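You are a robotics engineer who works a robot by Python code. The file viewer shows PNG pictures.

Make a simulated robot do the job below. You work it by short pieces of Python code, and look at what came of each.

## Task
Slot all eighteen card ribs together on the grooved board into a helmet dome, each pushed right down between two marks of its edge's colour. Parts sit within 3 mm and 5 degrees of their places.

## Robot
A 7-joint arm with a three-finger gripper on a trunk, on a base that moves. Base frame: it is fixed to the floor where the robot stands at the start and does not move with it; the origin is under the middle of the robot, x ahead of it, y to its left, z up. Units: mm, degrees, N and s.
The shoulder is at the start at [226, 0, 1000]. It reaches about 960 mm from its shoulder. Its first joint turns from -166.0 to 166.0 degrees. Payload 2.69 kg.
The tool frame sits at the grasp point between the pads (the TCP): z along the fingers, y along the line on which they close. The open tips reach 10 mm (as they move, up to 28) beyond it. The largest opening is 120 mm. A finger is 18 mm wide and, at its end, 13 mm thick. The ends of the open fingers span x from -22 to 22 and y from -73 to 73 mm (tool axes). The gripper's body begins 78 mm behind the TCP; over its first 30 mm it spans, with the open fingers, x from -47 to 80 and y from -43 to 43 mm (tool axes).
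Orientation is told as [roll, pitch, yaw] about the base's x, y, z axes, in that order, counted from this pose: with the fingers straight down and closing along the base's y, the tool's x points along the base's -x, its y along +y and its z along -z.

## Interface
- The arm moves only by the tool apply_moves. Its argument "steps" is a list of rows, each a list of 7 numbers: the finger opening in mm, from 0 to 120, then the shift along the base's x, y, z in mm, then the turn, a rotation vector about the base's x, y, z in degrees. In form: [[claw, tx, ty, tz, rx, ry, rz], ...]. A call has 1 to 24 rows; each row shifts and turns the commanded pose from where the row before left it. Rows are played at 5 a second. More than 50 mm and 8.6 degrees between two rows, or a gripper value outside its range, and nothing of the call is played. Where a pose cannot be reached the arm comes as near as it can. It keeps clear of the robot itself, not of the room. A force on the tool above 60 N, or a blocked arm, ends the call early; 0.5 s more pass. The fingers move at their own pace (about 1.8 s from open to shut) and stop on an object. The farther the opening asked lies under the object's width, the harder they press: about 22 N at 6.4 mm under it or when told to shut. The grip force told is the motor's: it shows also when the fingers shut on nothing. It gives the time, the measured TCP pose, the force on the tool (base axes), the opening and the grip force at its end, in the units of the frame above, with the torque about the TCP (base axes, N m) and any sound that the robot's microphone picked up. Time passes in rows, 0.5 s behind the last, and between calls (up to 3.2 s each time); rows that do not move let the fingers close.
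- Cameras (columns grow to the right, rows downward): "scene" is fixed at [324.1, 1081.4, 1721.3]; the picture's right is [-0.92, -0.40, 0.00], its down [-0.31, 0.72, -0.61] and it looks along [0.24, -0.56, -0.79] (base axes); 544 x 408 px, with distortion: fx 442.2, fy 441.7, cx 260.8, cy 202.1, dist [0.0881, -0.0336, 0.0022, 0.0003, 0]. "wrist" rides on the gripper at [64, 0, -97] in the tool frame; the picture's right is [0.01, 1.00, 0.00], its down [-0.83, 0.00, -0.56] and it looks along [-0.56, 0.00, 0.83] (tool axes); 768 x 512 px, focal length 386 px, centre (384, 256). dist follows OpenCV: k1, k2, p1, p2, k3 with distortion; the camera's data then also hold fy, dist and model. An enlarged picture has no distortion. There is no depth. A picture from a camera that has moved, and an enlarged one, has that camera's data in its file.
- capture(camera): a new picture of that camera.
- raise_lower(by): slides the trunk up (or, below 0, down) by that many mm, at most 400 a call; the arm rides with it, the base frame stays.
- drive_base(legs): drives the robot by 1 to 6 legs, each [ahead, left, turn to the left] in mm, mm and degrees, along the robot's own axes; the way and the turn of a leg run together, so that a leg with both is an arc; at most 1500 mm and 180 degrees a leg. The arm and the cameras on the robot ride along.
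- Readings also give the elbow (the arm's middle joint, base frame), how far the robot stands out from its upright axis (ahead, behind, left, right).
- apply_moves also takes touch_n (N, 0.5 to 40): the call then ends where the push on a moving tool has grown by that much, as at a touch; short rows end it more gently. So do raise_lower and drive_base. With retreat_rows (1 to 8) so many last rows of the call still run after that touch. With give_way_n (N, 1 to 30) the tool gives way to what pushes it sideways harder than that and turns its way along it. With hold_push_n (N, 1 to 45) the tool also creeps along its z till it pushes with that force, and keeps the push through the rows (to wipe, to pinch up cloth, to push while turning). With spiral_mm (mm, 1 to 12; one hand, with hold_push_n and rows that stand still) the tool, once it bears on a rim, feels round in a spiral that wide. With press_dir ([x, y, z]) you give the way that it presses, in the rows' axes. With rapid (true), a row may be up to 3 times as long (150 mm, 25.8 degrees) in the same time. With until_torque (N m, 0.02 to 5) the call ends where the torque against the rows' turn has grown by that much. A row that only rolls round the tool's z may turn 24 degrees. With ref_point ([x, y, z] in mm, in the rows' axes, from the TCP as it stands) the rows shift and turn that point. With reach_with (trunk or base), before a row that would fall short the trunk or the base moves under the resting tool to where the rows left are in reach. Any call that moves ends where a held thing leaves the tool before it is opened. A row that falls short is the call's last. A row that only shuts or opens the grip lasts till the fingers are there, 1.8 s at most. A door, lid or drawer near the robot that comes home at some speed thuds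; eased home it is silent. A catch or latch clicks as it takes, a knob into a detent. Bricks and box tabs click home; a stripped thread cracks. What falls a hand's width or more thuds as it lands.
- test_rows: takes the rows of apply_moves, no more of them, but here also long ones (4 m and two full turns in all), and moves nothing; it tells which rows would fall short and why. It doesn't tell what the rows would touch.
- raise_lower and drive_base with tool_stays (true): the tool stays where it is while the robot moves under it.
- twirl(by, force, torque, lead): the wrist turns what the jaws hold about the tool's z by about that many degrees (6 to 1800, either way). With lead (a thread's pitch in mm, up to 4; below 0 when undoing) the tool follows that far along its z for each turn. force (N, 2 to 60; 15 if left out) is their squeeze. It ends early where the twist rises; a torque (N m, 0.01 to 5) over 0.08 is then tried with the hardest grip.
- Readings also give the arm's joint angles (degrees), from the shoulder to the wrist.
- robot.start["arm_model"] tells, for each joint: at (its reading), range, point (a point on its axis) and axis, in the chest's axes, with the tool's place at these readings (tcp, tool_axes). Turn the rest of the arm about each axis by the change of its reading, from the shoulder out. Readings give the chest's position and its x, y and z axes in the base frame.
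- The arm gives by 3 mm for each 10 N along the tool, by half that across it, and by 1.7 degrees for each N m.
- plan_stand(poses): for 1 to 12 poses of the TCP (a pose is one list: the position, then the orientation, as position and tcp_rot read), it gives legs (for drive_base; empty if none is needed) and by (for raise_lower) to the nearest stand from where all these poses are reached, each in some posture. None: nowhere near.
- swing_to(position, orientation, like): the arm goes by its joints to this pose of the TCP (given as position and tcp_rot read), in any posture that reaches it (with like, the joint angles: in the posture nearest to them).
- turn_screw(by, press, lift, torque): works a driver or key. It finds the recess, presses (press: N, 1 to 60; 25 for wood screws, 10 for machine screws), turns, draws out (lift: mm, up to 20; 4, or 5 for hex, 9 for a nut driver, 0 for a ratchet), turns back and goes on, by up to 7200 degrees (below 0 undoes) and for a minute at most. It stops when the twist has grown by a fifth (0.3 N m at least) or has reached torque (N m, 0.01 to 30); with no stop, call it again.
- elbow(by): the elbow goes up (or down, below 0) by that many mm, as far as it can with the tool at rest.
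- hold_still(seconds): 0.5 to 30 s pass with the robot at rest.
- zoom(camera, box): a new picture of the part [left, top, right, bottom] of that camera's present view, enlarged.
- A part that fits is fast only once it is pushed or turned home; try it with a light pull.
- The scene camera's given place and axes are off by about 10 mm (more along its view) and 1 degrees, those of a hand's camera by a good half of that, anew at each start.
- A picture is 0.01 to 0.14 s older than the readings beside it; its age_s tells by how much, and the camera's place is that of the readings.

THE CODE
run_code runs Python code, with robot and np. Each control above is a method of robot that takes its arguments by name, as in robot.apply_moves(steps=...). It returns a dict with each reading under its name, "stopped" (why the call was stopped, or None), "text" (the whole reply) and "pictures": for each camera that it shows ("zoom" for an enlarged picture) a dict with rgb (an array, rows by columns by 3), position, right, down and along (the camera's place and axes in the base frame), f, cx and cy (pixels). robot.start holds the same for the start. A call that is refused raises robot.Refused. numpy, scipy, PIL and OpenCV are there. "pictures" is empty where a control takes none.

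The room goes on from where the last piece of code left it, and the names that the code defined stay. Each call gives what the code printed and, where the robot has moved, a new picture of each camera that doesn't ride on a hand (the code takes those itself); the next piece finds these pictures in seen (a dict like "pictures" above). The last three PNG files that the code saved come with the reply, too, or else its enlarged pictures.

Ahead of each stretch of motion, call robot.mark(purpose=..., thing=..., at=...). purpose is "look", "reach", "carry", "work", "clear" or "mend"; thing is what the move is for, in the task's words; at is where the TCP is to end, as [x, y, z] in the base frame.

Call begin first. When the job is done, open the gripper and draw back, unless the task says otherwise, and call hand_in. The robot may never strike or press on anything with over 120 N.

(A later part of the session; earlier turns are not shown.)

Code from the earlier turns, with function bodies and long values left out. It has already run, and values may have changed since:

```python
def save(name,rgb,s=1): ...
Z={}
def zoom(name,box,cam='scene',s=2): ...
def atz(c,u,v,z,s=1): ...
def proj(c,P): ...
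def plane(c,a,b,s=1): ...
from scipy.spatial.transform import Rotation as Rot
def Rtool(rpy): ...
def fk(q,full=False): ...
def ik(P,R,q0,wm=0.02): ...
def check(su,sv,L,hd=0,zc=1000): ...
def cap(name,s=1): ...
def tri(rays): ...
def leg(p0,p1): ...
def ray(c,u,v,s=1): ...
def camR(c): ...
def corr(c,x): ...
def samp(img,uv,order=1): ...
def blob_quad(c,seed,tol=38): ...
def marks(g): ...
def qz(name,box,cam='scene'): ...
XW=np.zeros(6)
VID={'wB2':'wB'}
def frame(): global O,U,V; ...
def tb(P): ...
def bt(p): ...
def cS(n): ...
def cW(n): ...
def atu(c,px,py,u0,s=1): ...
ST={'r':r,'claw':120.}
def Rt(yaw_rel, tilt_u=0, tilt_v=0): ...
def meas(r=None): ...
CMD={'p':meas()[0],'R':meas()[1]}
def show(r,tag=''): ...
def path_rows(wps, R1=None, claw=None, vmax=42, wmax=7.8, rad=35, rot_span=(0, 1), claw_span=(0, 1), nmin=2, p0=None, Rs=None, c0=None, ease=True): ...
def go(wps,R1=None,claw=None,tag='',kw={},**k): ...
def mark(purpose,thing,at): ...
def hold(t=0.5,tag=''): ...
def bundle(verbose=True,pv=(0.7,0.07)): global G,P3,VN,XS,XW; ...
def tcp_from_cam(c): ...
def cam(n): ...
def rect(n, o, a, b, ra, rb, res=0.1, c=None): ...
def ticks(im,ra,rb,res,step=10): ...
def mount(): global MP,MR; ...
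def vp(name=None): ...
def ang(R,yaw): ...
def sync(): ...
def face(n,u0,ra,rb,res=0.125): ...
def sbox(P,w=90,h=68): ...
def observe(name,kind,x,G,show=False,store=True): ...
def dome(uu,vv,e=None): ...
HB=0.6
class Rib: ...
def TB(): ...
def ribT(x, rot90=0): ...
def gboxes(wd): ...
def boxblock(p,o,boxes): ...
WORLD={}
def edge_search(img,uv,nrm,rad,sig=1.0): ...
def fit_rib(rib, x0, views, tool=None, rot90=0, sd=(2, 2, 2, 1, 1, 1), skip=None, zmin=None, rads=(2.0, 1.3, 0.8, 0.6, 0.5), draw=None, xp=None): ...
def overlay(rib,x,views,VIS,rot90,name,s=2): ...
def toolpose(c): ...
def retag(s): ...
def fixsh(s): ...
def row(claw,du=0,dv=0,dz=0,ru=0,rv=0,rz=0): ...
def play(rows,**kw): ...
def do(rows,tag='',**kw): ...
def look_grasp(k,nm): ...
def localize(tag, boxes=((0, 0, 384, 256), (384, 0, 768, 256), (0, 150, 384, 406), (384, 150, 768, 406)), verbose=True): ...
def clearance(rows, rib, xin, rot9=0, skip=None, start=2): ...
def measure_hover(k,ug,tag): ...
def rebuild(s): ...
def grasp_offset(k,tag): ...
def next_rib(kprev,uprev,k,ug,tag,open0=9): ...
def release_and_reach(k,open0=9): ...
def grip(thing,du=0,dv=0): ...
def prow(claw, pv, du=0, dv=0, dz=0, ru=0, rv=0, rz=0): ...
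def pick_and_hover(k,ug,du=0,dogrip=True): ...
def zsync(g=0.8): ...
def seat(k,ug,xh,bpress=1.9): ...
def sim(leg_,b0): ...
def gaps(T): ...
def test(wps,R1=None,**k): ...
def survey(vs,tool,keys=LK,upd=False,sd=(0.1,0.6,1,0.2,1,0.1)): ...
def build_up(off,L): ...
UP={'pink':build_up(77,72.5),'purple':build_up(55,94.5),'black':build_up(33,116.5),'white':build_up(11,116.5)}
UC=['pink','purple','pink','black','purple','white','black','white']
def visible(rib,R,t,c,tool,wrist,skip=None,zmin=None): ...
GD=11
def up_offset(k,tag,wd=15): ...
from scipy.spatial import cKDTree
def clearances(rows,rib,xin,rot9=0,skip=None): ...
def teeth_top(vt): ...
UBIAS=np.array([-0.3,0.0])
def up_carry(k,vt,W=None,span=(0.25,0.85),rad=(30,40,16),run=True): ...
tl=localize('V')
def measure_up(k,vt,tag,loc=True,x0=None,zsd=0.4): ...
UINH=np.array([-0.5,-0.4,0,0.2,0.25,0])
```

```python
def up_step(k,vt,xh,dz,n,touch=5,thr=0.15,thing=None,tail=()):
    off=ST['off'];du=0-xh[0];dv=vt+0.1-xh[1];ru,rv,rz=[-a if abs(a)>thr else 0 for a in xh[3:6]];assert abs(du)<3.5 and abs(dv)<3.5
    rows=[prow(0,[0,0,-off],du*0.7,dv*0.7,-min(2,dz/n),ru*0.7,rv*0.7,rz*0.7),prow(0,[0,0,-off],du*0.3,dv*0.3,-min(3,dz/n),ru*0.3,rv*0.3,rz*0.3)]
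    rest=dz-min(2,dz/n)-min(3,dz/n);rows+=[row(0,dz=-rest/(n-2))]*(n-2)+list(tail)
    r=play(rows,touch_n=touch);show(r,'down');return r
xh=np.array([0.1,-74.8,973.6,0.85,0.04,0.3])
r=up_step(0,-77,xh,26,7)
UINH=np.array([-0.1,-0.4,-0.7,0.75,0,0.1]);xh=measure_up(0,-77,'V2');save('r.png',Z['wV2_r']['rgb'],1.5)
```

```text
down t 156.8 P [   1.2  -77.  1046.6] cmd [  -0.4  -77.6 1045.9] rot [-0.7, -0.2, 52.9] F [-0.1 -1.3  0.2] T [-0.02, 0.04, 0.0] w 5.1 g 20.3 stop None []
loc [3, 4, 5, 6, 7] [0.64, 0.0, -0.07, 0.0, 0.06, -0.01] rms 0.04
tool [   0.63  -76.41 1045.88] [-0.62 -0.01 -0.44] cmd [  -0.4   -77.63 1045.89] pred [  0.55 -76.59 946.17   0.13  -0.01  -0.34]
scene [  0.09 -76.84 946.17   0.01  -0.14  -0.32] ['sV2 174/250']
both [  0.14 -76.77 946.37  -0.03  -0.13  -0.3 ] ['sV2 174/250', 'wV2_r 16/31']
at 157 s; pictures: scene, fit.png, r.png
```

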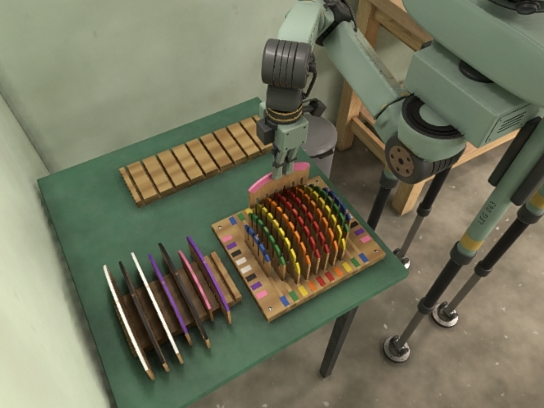

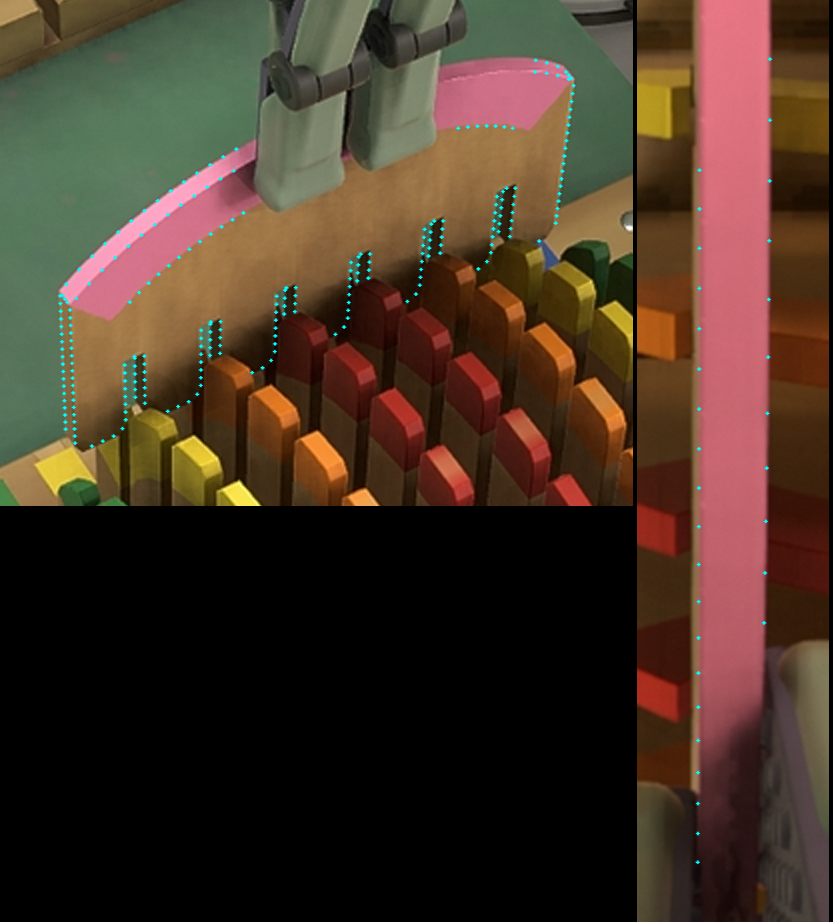

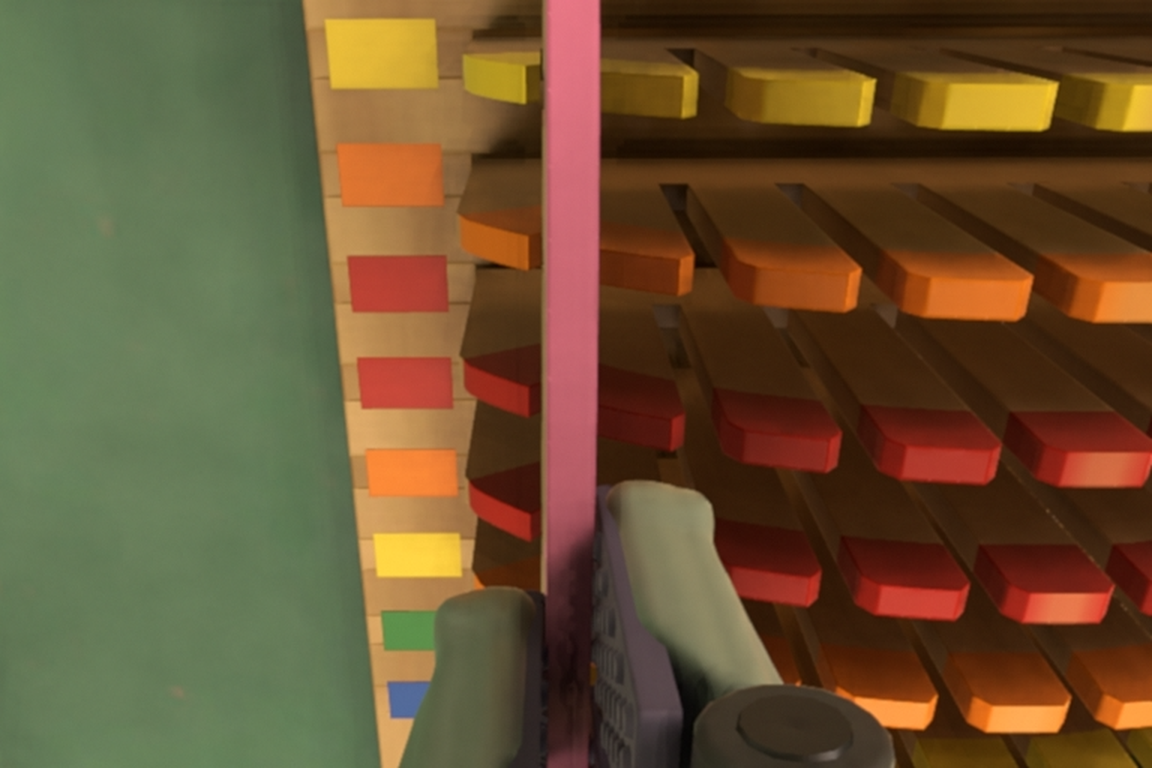

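```python
xh[5]=-0.16
r=up_step(0,-77,xh,45.5,12,touch=5,thr=0.15)
r=hold(0.5)
zoom('sV3',sbox([0,-77,960],100,75));p,R=vp();print(p,ang(R,0).tolist())
```

```text
down t 159.6 P [   1.1  -78.1 1001. ] cmd [  -0.5  -77.8 1000.4] rot [-0.5, -0.2, 53.1] F [-1.1  1.2 -0.3] T [0.1, 0.01, 0.03] w 5.1 g 20.9 stop None []
 t 160.1 P [   0.9  -78.  1001. ] cmd [  -0.5  -77.8 1000.4] rot [-0.5, -0.2, 53.0] F [ 1.1  0.4 -0.1] T [0.05, 0.03, 0.03] w 5.1 g 20.5 stop None []
sV3 2408.4 173.1 267.9 (410, 544, 3)
[   0.   -79.  1001.4] [-0.51, -0.17, -0.4]
at 160 s; pictures: scene, sV3.png
```

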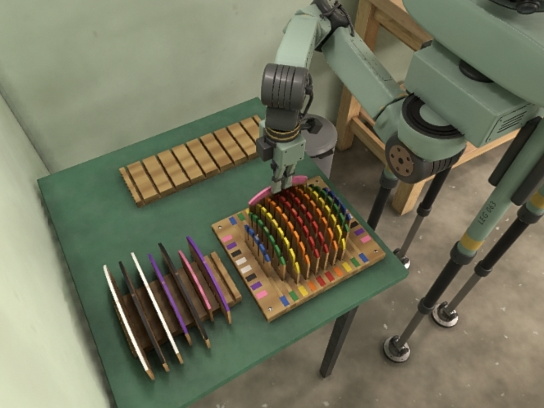

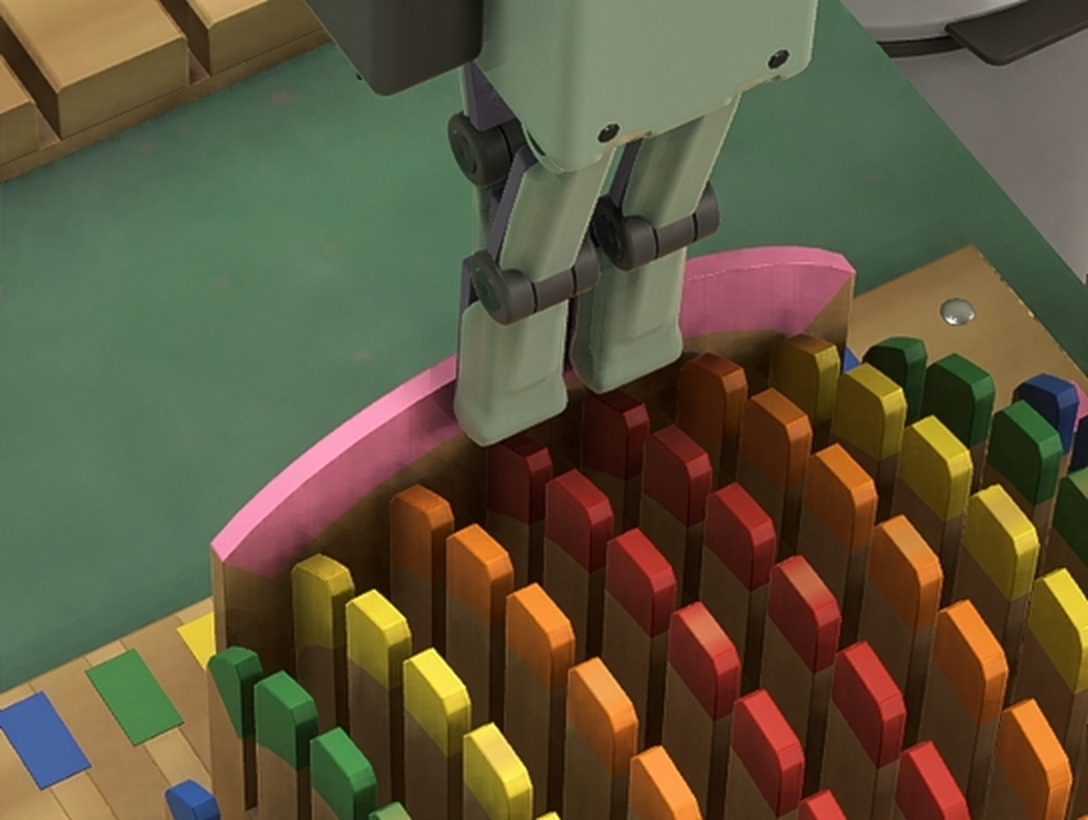

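```python
r=play([row(0,dz=-1.5)]*2,touch_n=3);show(r)
p=tb(CMD['p']);mark('clear','pink rib',p+[0,0,3])
r=play([row(9),row(9),row(9,dz=3)]);show(r);print(r['text'])
zoom('sV4',sbox([0,-77,950],100,75));tl=localize('V4');qz('wV4_r',[250,0,640,340],'wrist');VID['wV4_r']='wV4';save('r.png',Z['wV4_r']['rgb'],1.3)
```

```text
t 160.9 P [  2.9 -77.  999.5] cmd [ -0.5 -77.8 997.4] rot [-0.6, -0.2, 53.0] F [0.5 0.9 0.9] T [0.08, -0.03, -0.01] w 5.1 g 20.8 stop None []
 t 162.0 P [   1.2  -77.9 1002.7] cmd [  -0.5  -77.8 1000.4] rot [-0.6, -0.1, 53.0] F [-0.4  0.5 -0.8] T [-0.02, -0.01, -0.02] w 7.7 g 0.1 stop None []
time_s: 162.0
position: [534.3, 516.1, 1002.7]
tcp_rot: [-0.6, -0.1, 53.0]
ft_force: [-0.6, 0.0, -0.8]
torque: [0.0, -0.02, -0.02]
gripper_width: 7.7
grasp_force: 0.1
joint angles: [90.2, 105.4, -57.8, 130.9, -57.2, 102.7, -131.0]
elbow: [575.0, 171.0, 1142.6]
joints allow a turn about the tool's z of: [30.0, -40.0]
trunk travel left (down, up): [-605.0, 8.0]
robot x, y, heading: [148.5, 170.6, 53.0]
stands out: [557.0, 306.0, 306.0, 417.0]
chest position: [224.0, 274.2, 1027.4]
chest axes: [[0.5991, 0.8006, 0.0], [-0.8006, 0.5991, 0.0], [0.0, 0.0, 1.0]]
stops so far: 2
sV4 2410.3 178.5 251.5 (410, 544, 3)
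loc [2, 3, 4, 6] [1.34, 0.61, 0.22, -0.04, 0.09, -0.03] rms 0.04
at 162 s; pictures: scene, sV4.png, r.png
```

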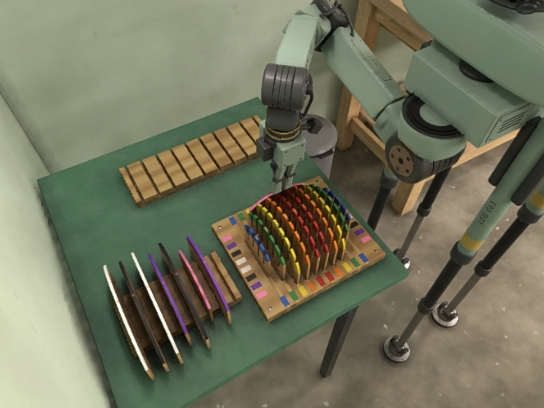

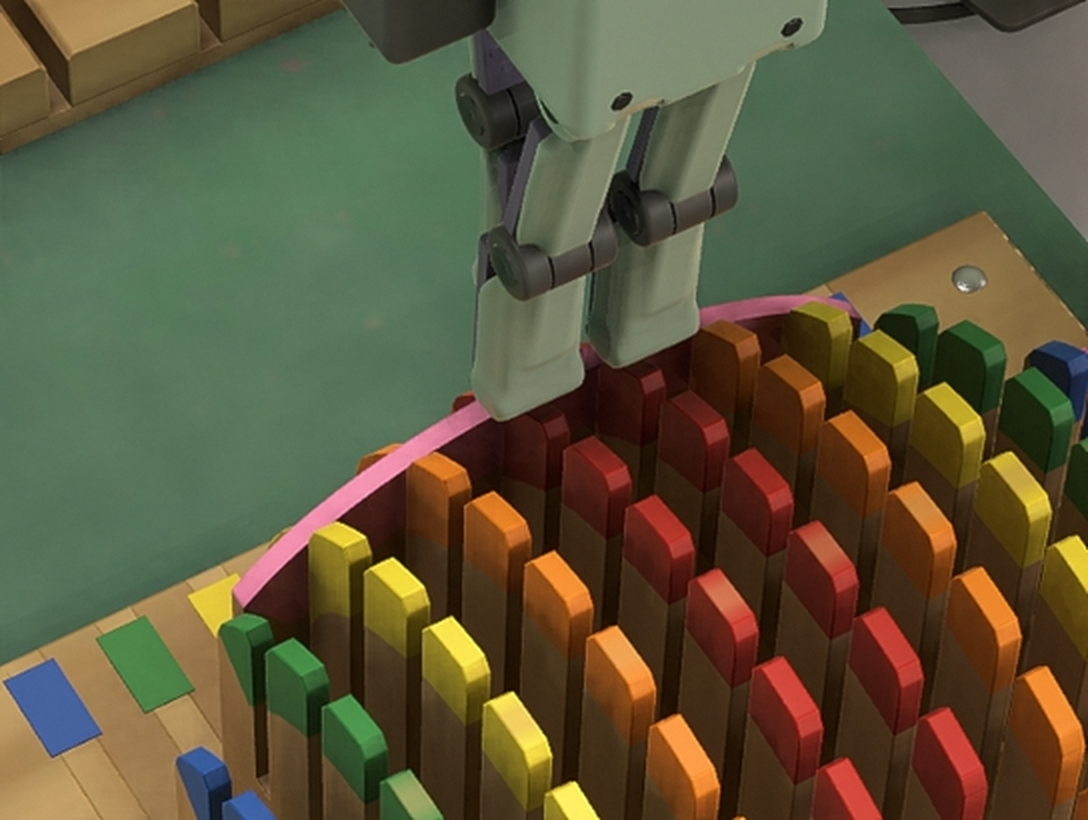

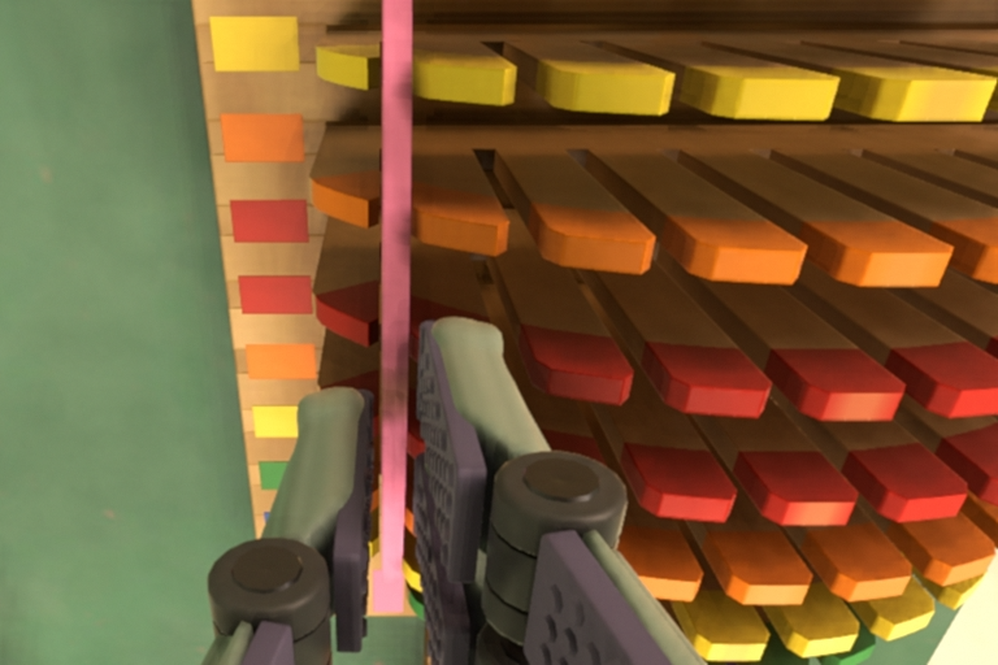

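```python
def up_height(k,vt,n,tl=None,zs=(874.5,877,880,884,890),draw='fit'):
    rib=UP[UC[k]];best=None
    for z in zs:
        f=fit_rib(rib,[0,vt+0.1,z,0,0,0],[(n,cam(n))],tl,rot90=90,sd=(0.1,0.02,3,0.02,0.6,0.05),rads=(1.3,1,.7,.5),skip='U%d'%k,zmin=877);a,b=map(int,f[2][0].split()[1].split('/'))
        if best is None or a/b>best[0]: best=(a/b,f)
    f=fit_rib(rib,best[1][0],[(n,cam(n))],tl,rot90=90,sd=(0.1,0.02,3,0.02,0.6,0.05),rads=(.6,.5,.5),skip='U%d'%k,zmin=877,draw=draw)
    print('seated?',np.round(f[0],2).tolist(),f[2]);return f[0]
x=up_height(0,-77,'sV4',(*tl,8));print(r['text'])
```

```text
seated? [-0.09, -76.9, 876.29, -0.01, -0.06, -0.01] ['sV4 52/65']
time_s: 162.0
position: [534.3, 516.1, 1002.7]
tcp_rot: [-0.6, -0.1, 53.0]
ft_force: [-0.6, 0.0, -0.8]
torque: [0.0, -0.02, -0.02]
gripper_width: 7.7
grasp_force: 0.1
joint angles: [90.2, 105.4, -57.8, 130.9, -57.2, 102.7, -131.0]
elbow: [575.0, 171.0, 1142.6]
joints allow a turn about the tool's z of: [30.0, -40.0]
trunk travel left (down, up): [-605.0, 8.0]
robot x, y, heading: [148.5, 170.6, 53.0]
stands out: [557.0, 306.0, 306.0, 417.0]
chest position: [224.0, 274.2, 1027.4]
chest axes: [[0.5991, 0.8006, 0.0], [-0.8006, 0.5991, 0.0], [0.0, 0.0, 1.0]]
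stops so far: 2
at 162 s; pictures: fit.png
```

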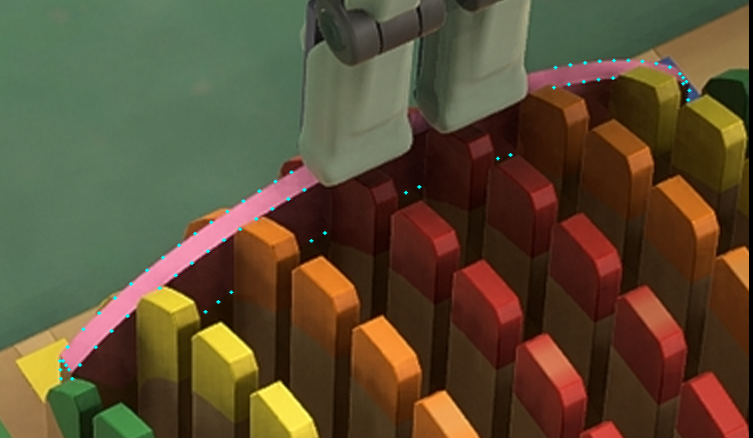

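```python
def press_home(k,vt,vtool,ztop=None,f=8):
    # vtool: the TCP's true v now
    rib=UP[UC[k]];p=tb(CMD['p']);w=ST['r']['gripper_width'];c=ST['claw'];vtg=vt+np.sign(vt)*(w/2+10.3)+0.4;dv=vtg-vtool
    zt=(ztop or 875.5+rib.H)+23;z=(ST['r']['position'][2]+2*vp()[0][2])/3;d=z-zt;mark('work','press the '+UC[k]+' rib right down',[p[0],p[1]+dv,p[2]-d])
    a=max(0,d-5);n=int(np.ceil(a/4.5)) if a>0.5 else 0
    rows=[row(c,dv=dv/3)]*3+[row(c,dz=-a/max(n,1))]*n+[row(c,dz=-1.6)]*(7 if ztop is None else 7+int((zt-23-875.5-rib.H)/1.6)+1)
    r=play(rows[:24],touch_n=f);show(r,'press');z2=(ST['r']['position'][2]+2*vp()[0][2])/3;print('tip contact: TCP',round(z2,1),'above seated top by',round(z2-875.5-rib.H,1));return r
r=press_home(0,-77,tb(tl[0])[1])
zoom('sV5',sbox([0,-77,950],100,75));tl=localize('V5');print(tb(tl[0]));x=up_height(0,-77,'sV5',(*tl,8),draw=None)
qz('wV5_r',[250,0,640,340],'wrist');VID['wV5_r']='wV5';save('r.png',Z['wV5_r']['rgb'],1.3)
```

```text
press t 164.8 P [ -0.5 -90.8 987.9] cmd [ -0.5 -91.4 987.5] rot [-0.6, -0.1, 53.0] F [-1.2  0.1  1.1] T [0.03, 0.01, 0.0] w 7.7 g 0.0 stop stopped in row 11: the force on the tool changed by as much as was asked; the commanded pose now lies on the row's line, as far along as the tool got []
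tip contact: TCP 987.4 above seated top by 23.9
sV5 2410.3 178.5 251.5 (410, 544, 3)
loc [2, 3, 4, 5] [0.97, -0.26, -1.1, 0.02, 0.06, -0.02] rms 0.04
[ -0.3 -90.2 987.9]
seated? [-0.28, -76.9, 876.19, -0.01, -0.1, -0.02] ['sV5 53/63']
at 165 s; pictures: scene, sV5.png, r.png
```

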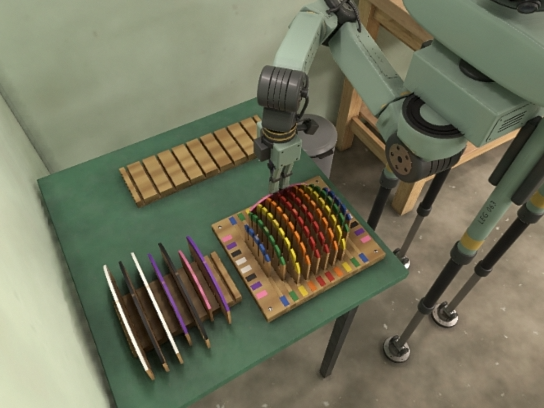

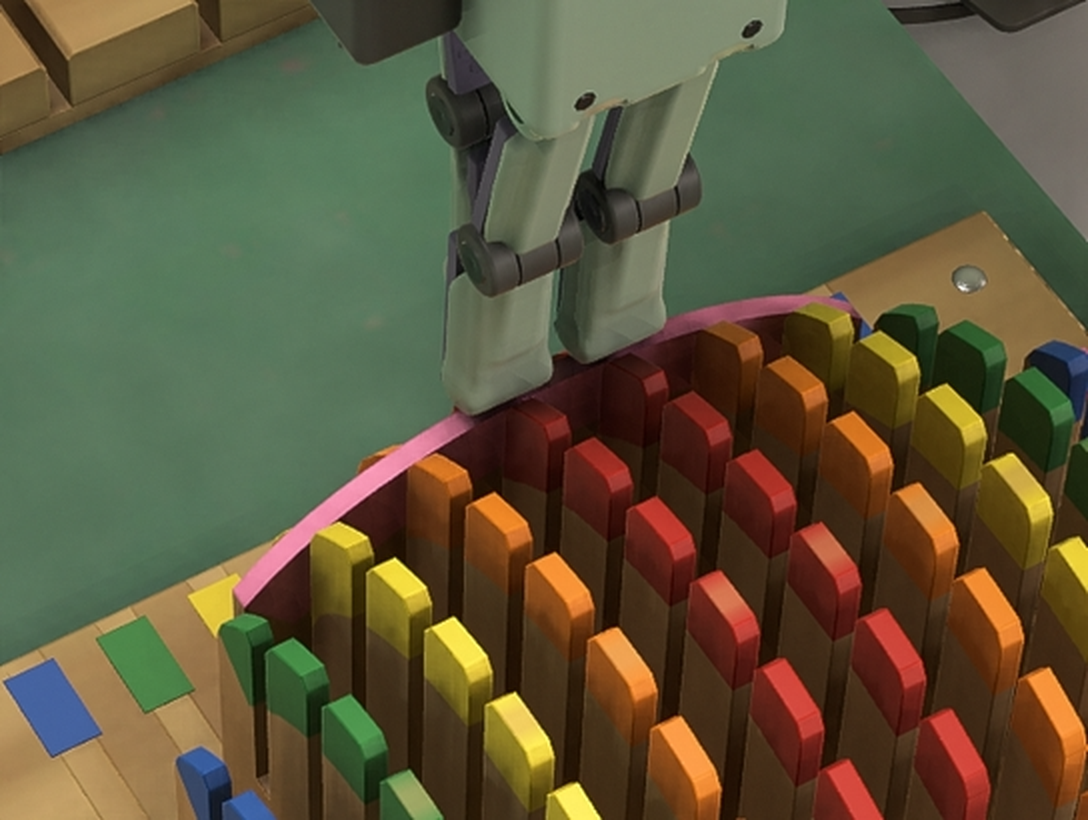

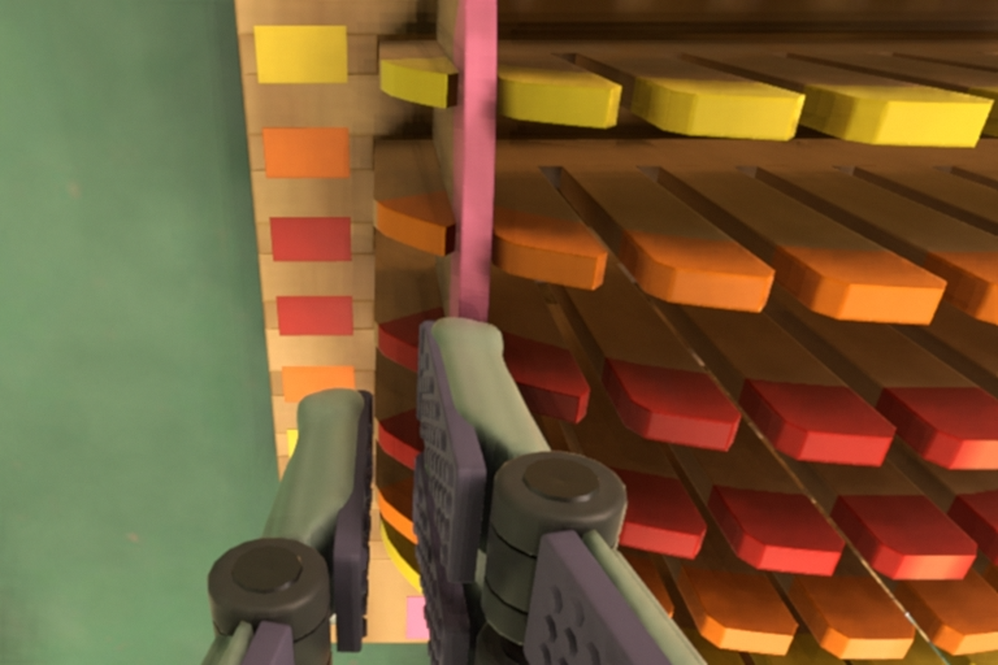

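```python
def up_reach(k,zs=1030):
    rib,x,_=WORLD['U%d'%k];p=tb(CMD['p']);tgt=np.array([x[0]-0.9,x[1]-0.3,x[2]+rib.H+GD-0.5])
    mark('clear','placed rib',[p[0],p[1],p[2]+12]);do([row(ST['claw'],dz=4),row(ST['claw'],dz=8)],'up');zsync();p=tb(CMD['p'])
    mark('reach',UC[k]+' rib',tgt);zs=max(zs,p[2]+10)
    rows=path_rows([bt(w_) for w_ in [[p[0],p[1],zs],[tgt[0],tgt[1],max(zs-5,tgt[2]+50)],tgt]],Rt(-90,0.2),15,vmax=42,wmax=8.4,rad=[14,22],rot_span=(0.03,0.80),claw_span=(0.2,0.5))
    t=robot.test_rows(steps=[[float(a) for a in q] for q in rows[:24]])['text'];assert 'every row' in t,t
    r=do(rows,'at grasp');print(r['elbow'],r['joint angles']);assert not r['stopped'];return r
def up_carry(k,vt,run=True):
    rib,x,_=WORLD['U%d'%k];p=tb(CMD['p']);off=p[2]-x[2];zc=989+11+off;tgt=np.array([UBIAS[0],vt+UBIAS[1],teeth_top(vt)+6+off]);best=None
    for z1,u2,f2,span in [(z1,u2,f2,sp) for z1 in(zc-5,p[2]+90,p[2]+50) for u2 in(90,130,170) for f2 in (0.5,0.1) for sp in [(0.25,0.85),(0.15,0.85),(0.35,0.88)]]:
        if u2>p[0]-40: continue
        W=[[p[0],p[1],z1],[u2,vt*f2,zc+2],[tgt[0],tgt[1],zc+2],tgt]
        rows=path_rows([bt(w_) for w_ in W],Rt(0,UT[0],UT[1]),0,vmax=42,wmax=8.4,rad=[28,40,9 if abs(vt)<40 else 16],rot_span=span)
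        if len(rows)>24: continue
        cl,um=clearances(rows,rib,x,0,'U%d'%k);ln=sum(np.linalg.norm(q[1:4]) for q in rows)
        if cl[:-3].min()>10.5 and cl.min()>4.5 and um<max(p[0]+12,330) and (best is None or len(rows)+ln/60<best[0]):
            t=robot.test_rows(steps=[[float(a) for a in q] for q in rows])['text']
            if 'every row' in t: best=(len(rows)+ln/60,rows,cl,um,(z1-p[2],u2,f2,span))
    assert best is not None
    _,rows,cl,um,par=best;print(par,len(rows),'rows; gaps',np.round(cl).astype(int).tolist(),'umax',round(um))
    if not run: return rows
    mark('carry',UC[k]+' rib',[0,vt,874.4+off+20]);r=do(rows,'hover');del WORLD['U%d'%k];ST['off']=off;print(r['elbow'],r['joint angles']);assert not r['stopped'];return r
def placed(k,vt): WORLD['U%d'%k]=(UP[UC[k]],np.array([0,vt,876,0,0,0.]),90)
UT=[-0.5,0.1];UBIAS=np.array([-0.5,-0.8])
placed(0,-77);up_reach(1);du=up_offset(1,'Wg');grip('purple rib',du if abs(du)>0.4 else 0);up_carry(1,-55)
UINH=np.array([-0.1,-0.4,-0.7,0.5,0,0.1]);xh=measure_up(1,-55,'W');save('r.png',Z['wW_r']['rgb'],1.3)
```

```text
up t 165.6 P [   0.9  -90.4 1001.5] cmd [ -0.5 -91.4 999.5] rot [-0.6, -0.2, 53.0] F [0.2 0.7 0.3] T [0.02, 0.03, -0.02] w 7.7 g 0.0 stop None []
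at grasp t 169.2 P [213.    0.3 971.7] cmd [212.1  -0.3 972.3] rot [0.0, -0.2, -36.6] F [1.2 0.6 0.7] T [0.01, -0.0, -0.02] w 14.6 g 0.1 stop None []
[615.3, 374.5, 1166.3] [55.6, 111.6, -81.9, 98.3, -67.4, 94.6, -44.9]
rib [214.    0.  859.7   0.   -0.4  -0. ] ['wWg 58/60'] tool [212.8  -0.1 970.6] [-0.15, 0.12, -0.07] off u 0.56
grip t 170.4 P [213.1   0.3 971.8] cmd [213.1  -0.3 972.3] rot [0.0, -0.2, -36.6] F [ 0.3 -0.  -0.7] T [0.06, -0.01, 0.02] w 5.1 g 20.4 stop None []
(np.float64(50.0), 130, 0.5, (0.15, 0.85)) 18 rows; gaps [28, 28, 28, 30, 31, 35, 35, 26, 20, 15, 13, 12, 13, 16, 20, 21, 13, 9] umax 214
hover t 174.5 P [   2.2  -53.4 1097.5] cmd [  -0.5  -55.8 1097.9] rot [-0.8, 0.1, 53.4] F [ 0.8 -0.2 -0.2] T [0.03, 0.01, 0.0] w 5.1 g 20.5 stop None []
[579.0, 210.7, 1182.9] [84.1, 111.7, -48.1, 120.2, -48.0, 111.1, -127.8]
loc [2, 4, 8, 9] [0.41, -0.42, -0.02, 0.03, 0.07, -0.03] rms 0.04
tool [   0.86  -53.74 1097.  ] [-0.61  0.17  0.15] cmd [  -0.5   -55.8  1097.95] pred [  0.42 -54.36 983.72  -0.11   0.17   0.25]
scene [ -1.07 -56.03 983.73  -0.43   0.34   0.07] ['sW 279/381']
both [ -0.9  -55.75 984.22  -0.4    0.34   0.14] ['sW 285/381', 'wW_r 13/29']
at 174 s; pictures: scene, wWg.png, fit.png, r.png
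```

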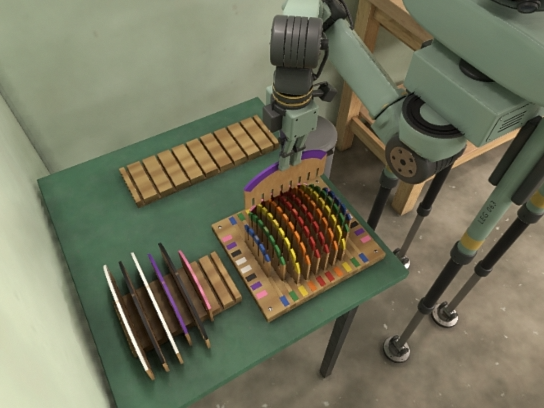

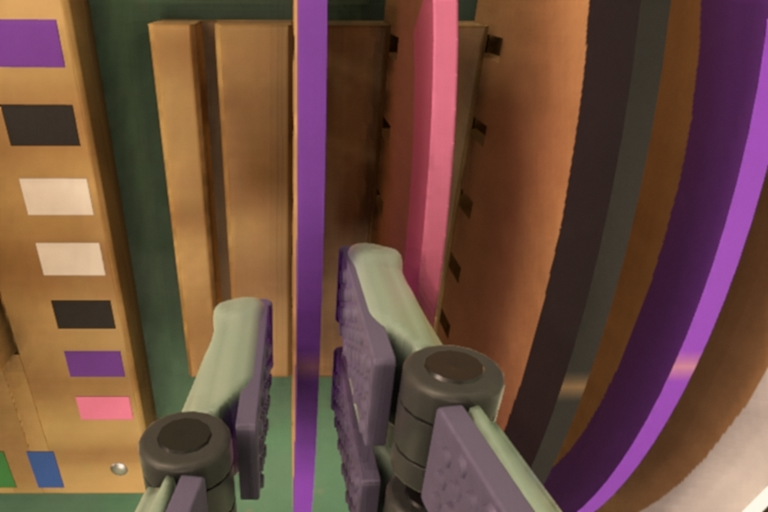

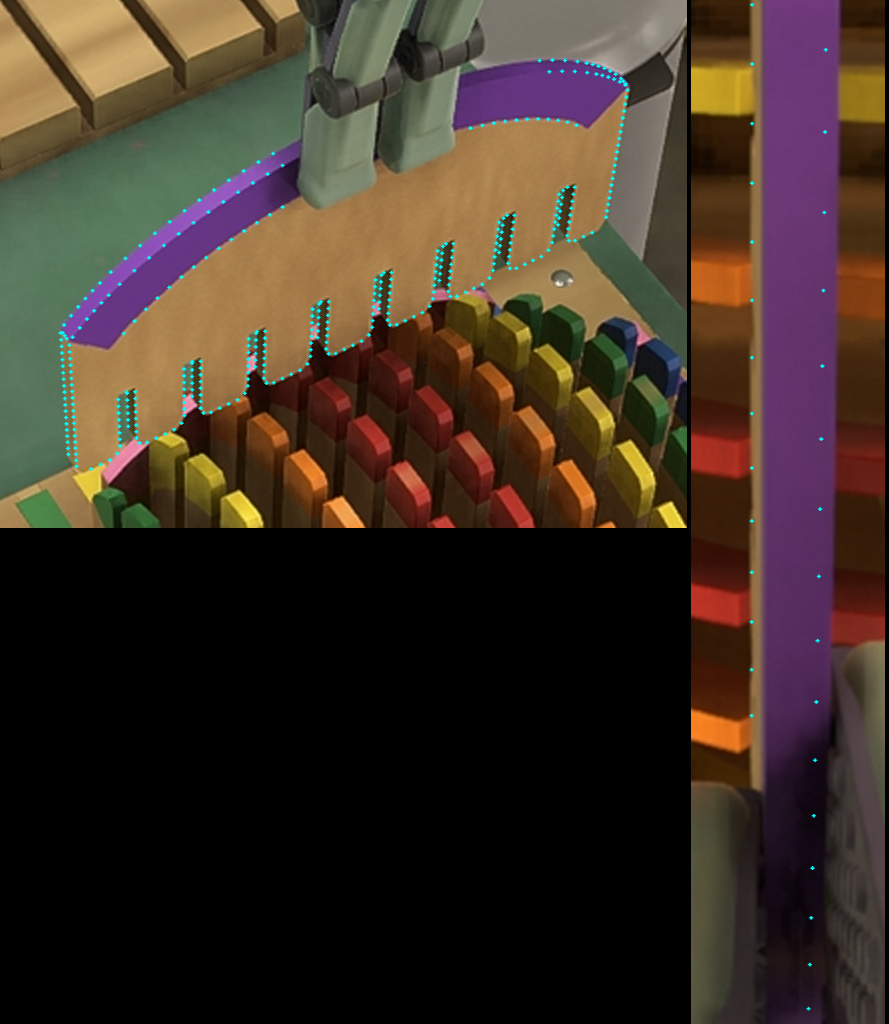

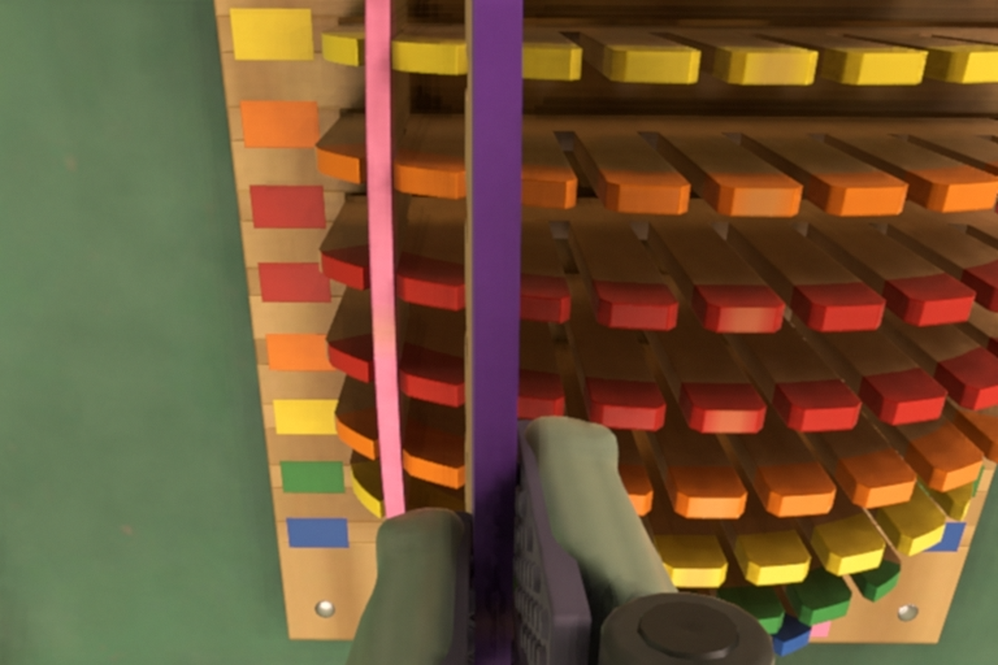

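```python
def measure_up(k,vt,tag,zprev=None):
    rib=UP[UC[k]];tl=localize(tag);qz('w%s_r'%tag,[300,0,490,260],'wrist');VID['w%s_r'%tag]='w'+tag
    p=tb(tl[0]);a=ang(tl[1],0);off=ST['off'];qz('s'+tag,sbox([0,vt,p[2]-off+35],130 if rib.L<80 else 160,98 if rib.L<80 else 120));c=cam('s'+tag)
    x0=np.array([p[0]+UINH[0],p[1]+UINH[1],p[2]-off+UINH[2],a[0]+UINH[3],a[1]+UINH[4],a[2]+UINH[5]]);x0[0]-=np.radians(x0[4])*off;x0[1]+=np.radians(x0[3])*off
    with np.printoptions(precision=2):
        print('tool',p,a,'cmd',tb(CMD['p']),'pred',x0)
        xs=fit_rib(rib,x0,[('s'+tag,c)],(*tl,5),rot90=90,sd=(1,1,0.02,0.3,0.3,0.3),rads=(2,1.3,.8,.6,.5),draw='fit');print('scene',xs[0],xs[2])
        x=xs[0].copy();d=tb(c['position'])-x[:3]-[0,0,40];d/=d[2]
        e=(p[1]-0.4+np.radians(a[0])*(off-rib.H+6))-(x[1]-np.radians(x[3])*(rib.H-6))
        w=(d[1]/0.3**2)/(d[1]**2/0.3**2+1/0.9**2);x[:3]+=d*e*w;print('mismatch at top',round(e,2),'->',x)
    save('r.png',Z['w%s_r'%tag]['rgb'],1.3);return x
ST['off']=111.4;UINH=np.array([-0.4,-0.4,0,0.3,0,0])
xh=np.array([-0.3,-55.05,985.7,-0.43,0.3,0.1]);r=up_step(1,-55,xh,28,7);xh=measure_up(1,-55,'W2')
```

```text
down t 176.3 P [   0.5  -55.4 1068.5] cmd [  -0.8  -56.5 1069.9] rot [-0.1, -0.2, 53.5] F [ 0.3  0.1 -0.2] T [-0.02, -0.04, -0.03] w 5.1 g 20.6 stop None []
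loc [2, 4, 8, 9] [1.38, -0.77, -0.97, 0.04, 0.03, 0.07] rms 0.04
tool [   0.21  -55.57 1067.87] [-0.21 -0.18  0.12] cmd [  -0.78  -56.49 1069.95] pred [  0.16 -55.79 956.47   0.09  -0.18   0.12]
scene [  0.04 -56.3  956.48  -0.25  -0.07   0.2 ] ['sW2 233/329']
mismatch at top -0.15 -> [ -0.05 -56.42 956.29  -0.25  -0.07   0.2 ]
at 176 s; pictures: scene, fit.png, r.png
```

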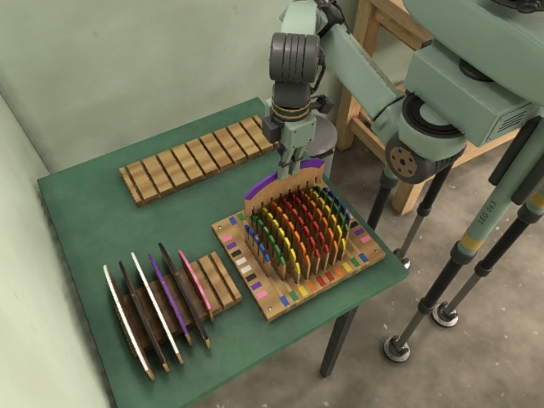

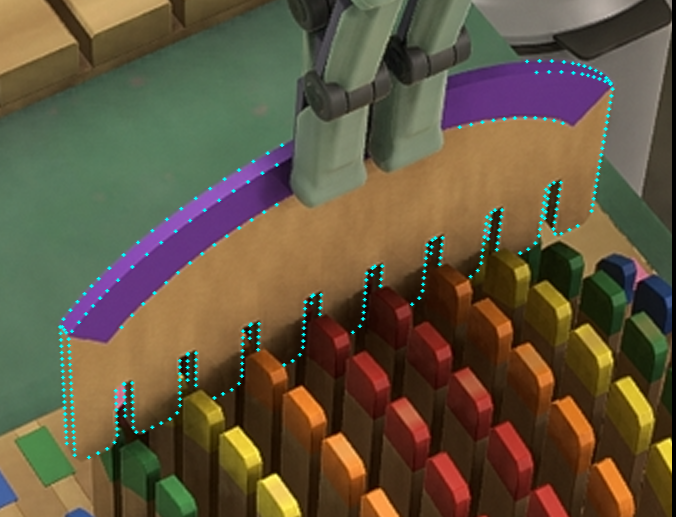

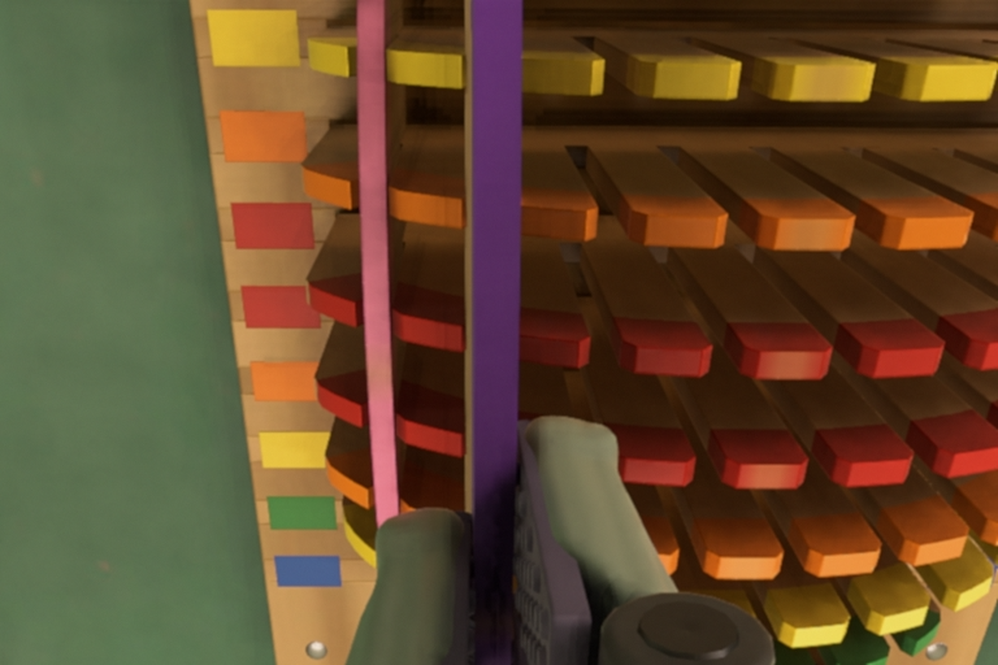

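```python
def up_insert(k,vt,xh,tag):
    vin=max(abs(vt)-17.2,0);zt=861.5+HB+dome(11,vin)+23.7+1.0;z=xh[2]+ST['off'];d=z-zt
    r=up_step(k,vt,xh,d,int(np.ceil((d-5)/5))+2,touch=6,thr=0.18);z2=(r['position'][2]+2*vp()[0][2])/3;print('TCP z',round(z2,1),'wanted',round(zt,1))
    assert not r['stopped'] or z2-zt<2.5
    p=tb(CMD['p']);mark('clear',UC[k]+' rib',p+[0,0,2])
    r=play([row(9,dz=0.5),row(9),row(9,dz=1.5)]);show(r,'let go')
    tl=localize(tag);qz('s'+tag,sbox([0,vt,960],130,98));x=up_height(k,vt,'s'+tag,(*tl,8),zs=(876,879,883,888,893,897));save('s.png',Z['s'+tag]['rgb'],1.6)
    return tl,x
tl,x=up_insert(1,-55,xh,'W3')
assert x[2]<882
r=press_home(1,-55,tb(tl[0])[1]);qz('sW4',sbox([0,-55,960],130,98));x=up_height(1,-55,'sW4',(*toolpose(corr(robot.capture(camera='wrist')['pictures']['wrist'],XW)),8),zs=(876,879))
```

```text
down t 179.3 P [   1.3  -56.1 1009.3] cmd [  -0.7  -55.5 1010.8] rot [0.3, -0.4, 53.4] F [-0.1 -0.2  0.3] T [-0.02, 0.02, -0.01] w 5.1 g 20.5 stop None []
TCP z 1009.4 wanted 1008.5
let go t 180.3 P [   1.   -55.6 1014.1] cmd [  -0.7  -55.5 1012.8] rot [0.3, -0.4, 53.4] F [-0.4  0.3  0. ] T [-0.01, -0.03, 0.0] w 8.1 g 0.0 stop None []
loc [9] [0.75, 0.18, 0.11, -0.01, 0.05, -0.0] rms 0.01
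seated? [0.12, -54.9, 875.51, 0.02, 0.21, -0.18] ['sW3 78/95']
press t 183.0 P [   1.2  -68.1 1002.4] cmd [  -0.7  -69.4 1002. ] rot [0.3, -0.4, 53.4] F [-0.2  0.8  0.7] T [0.03, -0.03, 0.01] w 8.1 g 0.1 stop stopped in row 11: the force on the tool changed by as much as was asked; the commanded pose now lies on the row's line, as far along as the tool got []
tip contact: TCP 1001.9 above seated top by 24.3
seated? [0.04, -54.9, 875.66, 0.01, 0.01, 0.01] ['sW4 88/104']
at 183 s; pictures: scene, s.png, fit.png
```

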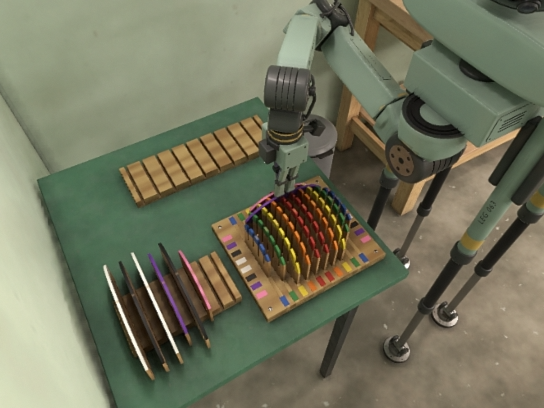

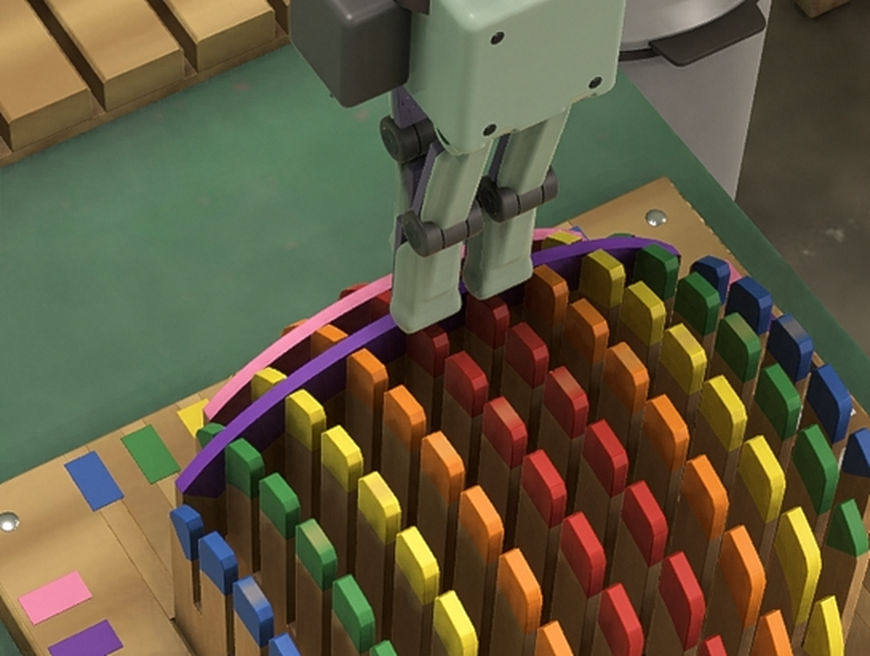

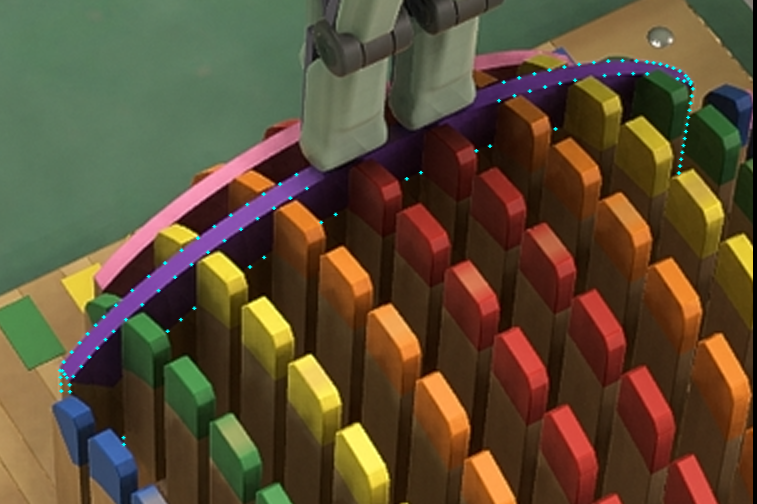

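```python
def up_fetch(k,vt,tag):
    up_reach(k);du=up_offset(k,tag+'g');grip(UC[k]+' rib',du if abs(du)>0.4 else 0)
    off=(CMD['p'][2]+2*vp()[0][2]+ST['r']['position'][2])/4-859.7
    up_carry(k,vt);ST['off']=off;return measure_up(k,vt,tag)
UT=[-0.25,0.0];UBIAS=np.array([-0.5,-0.6])
placed(1,-55);xh=up_fetch(2,77,'X')
```

```text
up t 183.8 P [   0.4  -67.6 1013.6] cmd [  -0.7  -69.4 1014. ] rot [0.3, -0.4, 53.4] F [-0.1  0.8 -0.7] T [0.04, -0.02, -0.01] w 8.1 g 0.1 stop None []
at grasp t 187.6 P [240.9  -0.1 959.8] cmd [240.1  -0.3 958.2] rot [-0.4, 0.4, -36.7] F [-0.7 -0.7 -0.1] T [-0.0, 0.02, -0.01] w 15.3 g 0.0 stop None []
[615.9, 395.6, 1164.0] [52.2, 111.6, -85.8, 92.9, -67.7, 92.8, -48.0]
rib [238.5  -0.  859.7  -0.    1.4   0.8] ['wXg 49/74'] tool [239.9  -0.5 958.6] [0.33, 0.3, 0.03] off u 0.58
grip t 188.7 P [242.4   0.7 958.4] cmd [241.1  -0.3 958.2] rot [-0.4, 0.4, -36.7] F [ 0.3  0.7 -0.4] T [-0.01, -0.02, -0.03] w 5.2 g 20.4 stop None []
(np.float64(50.0), 90, 0.5, (0.15, 0.85)) 18 rows; gaps [28, 28, 28, 32, 39, 47, 50, 35, 28, 25, 24, 24, 25, 25, 26, 22, 12, 7] umax 241
hover t 192.7 P [   1.6   78.2 1071.6] cmd [  -0.5   76.4 1071.4] rot [-0.3, 0.0, 53.1] F [-0.2  0.9  0.3] T [0.04, 0.03, 0.01] w 5.2 g 20.7 stop None []
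[611.8, 340.4, 1180.6] [60.4, 111.4, -50.1, 124.3, -48.2, 107.2, -101.8]
loc [14] [0.14, -0.05, -0.04, 0.0, 0.01, 0.0] rms 0.0
tool [   0.84   77.39 1071.78] [-0.27  0.12 -0.24] cmd [  -0.5   76.4 1071.4] pred [  0.23  77.04 972.78   0.03   0.12  -0.24]
scene [  1.78  77.19 972.78   0.01  -0.6    0.02] ['sX 232/264']
mismatch at top -0.27 -> [  1.61  77.01 972.41   0.01  -0.6    0.02]
at 193 s; pictures: scene, wXg.png, fit.png, r.png
```

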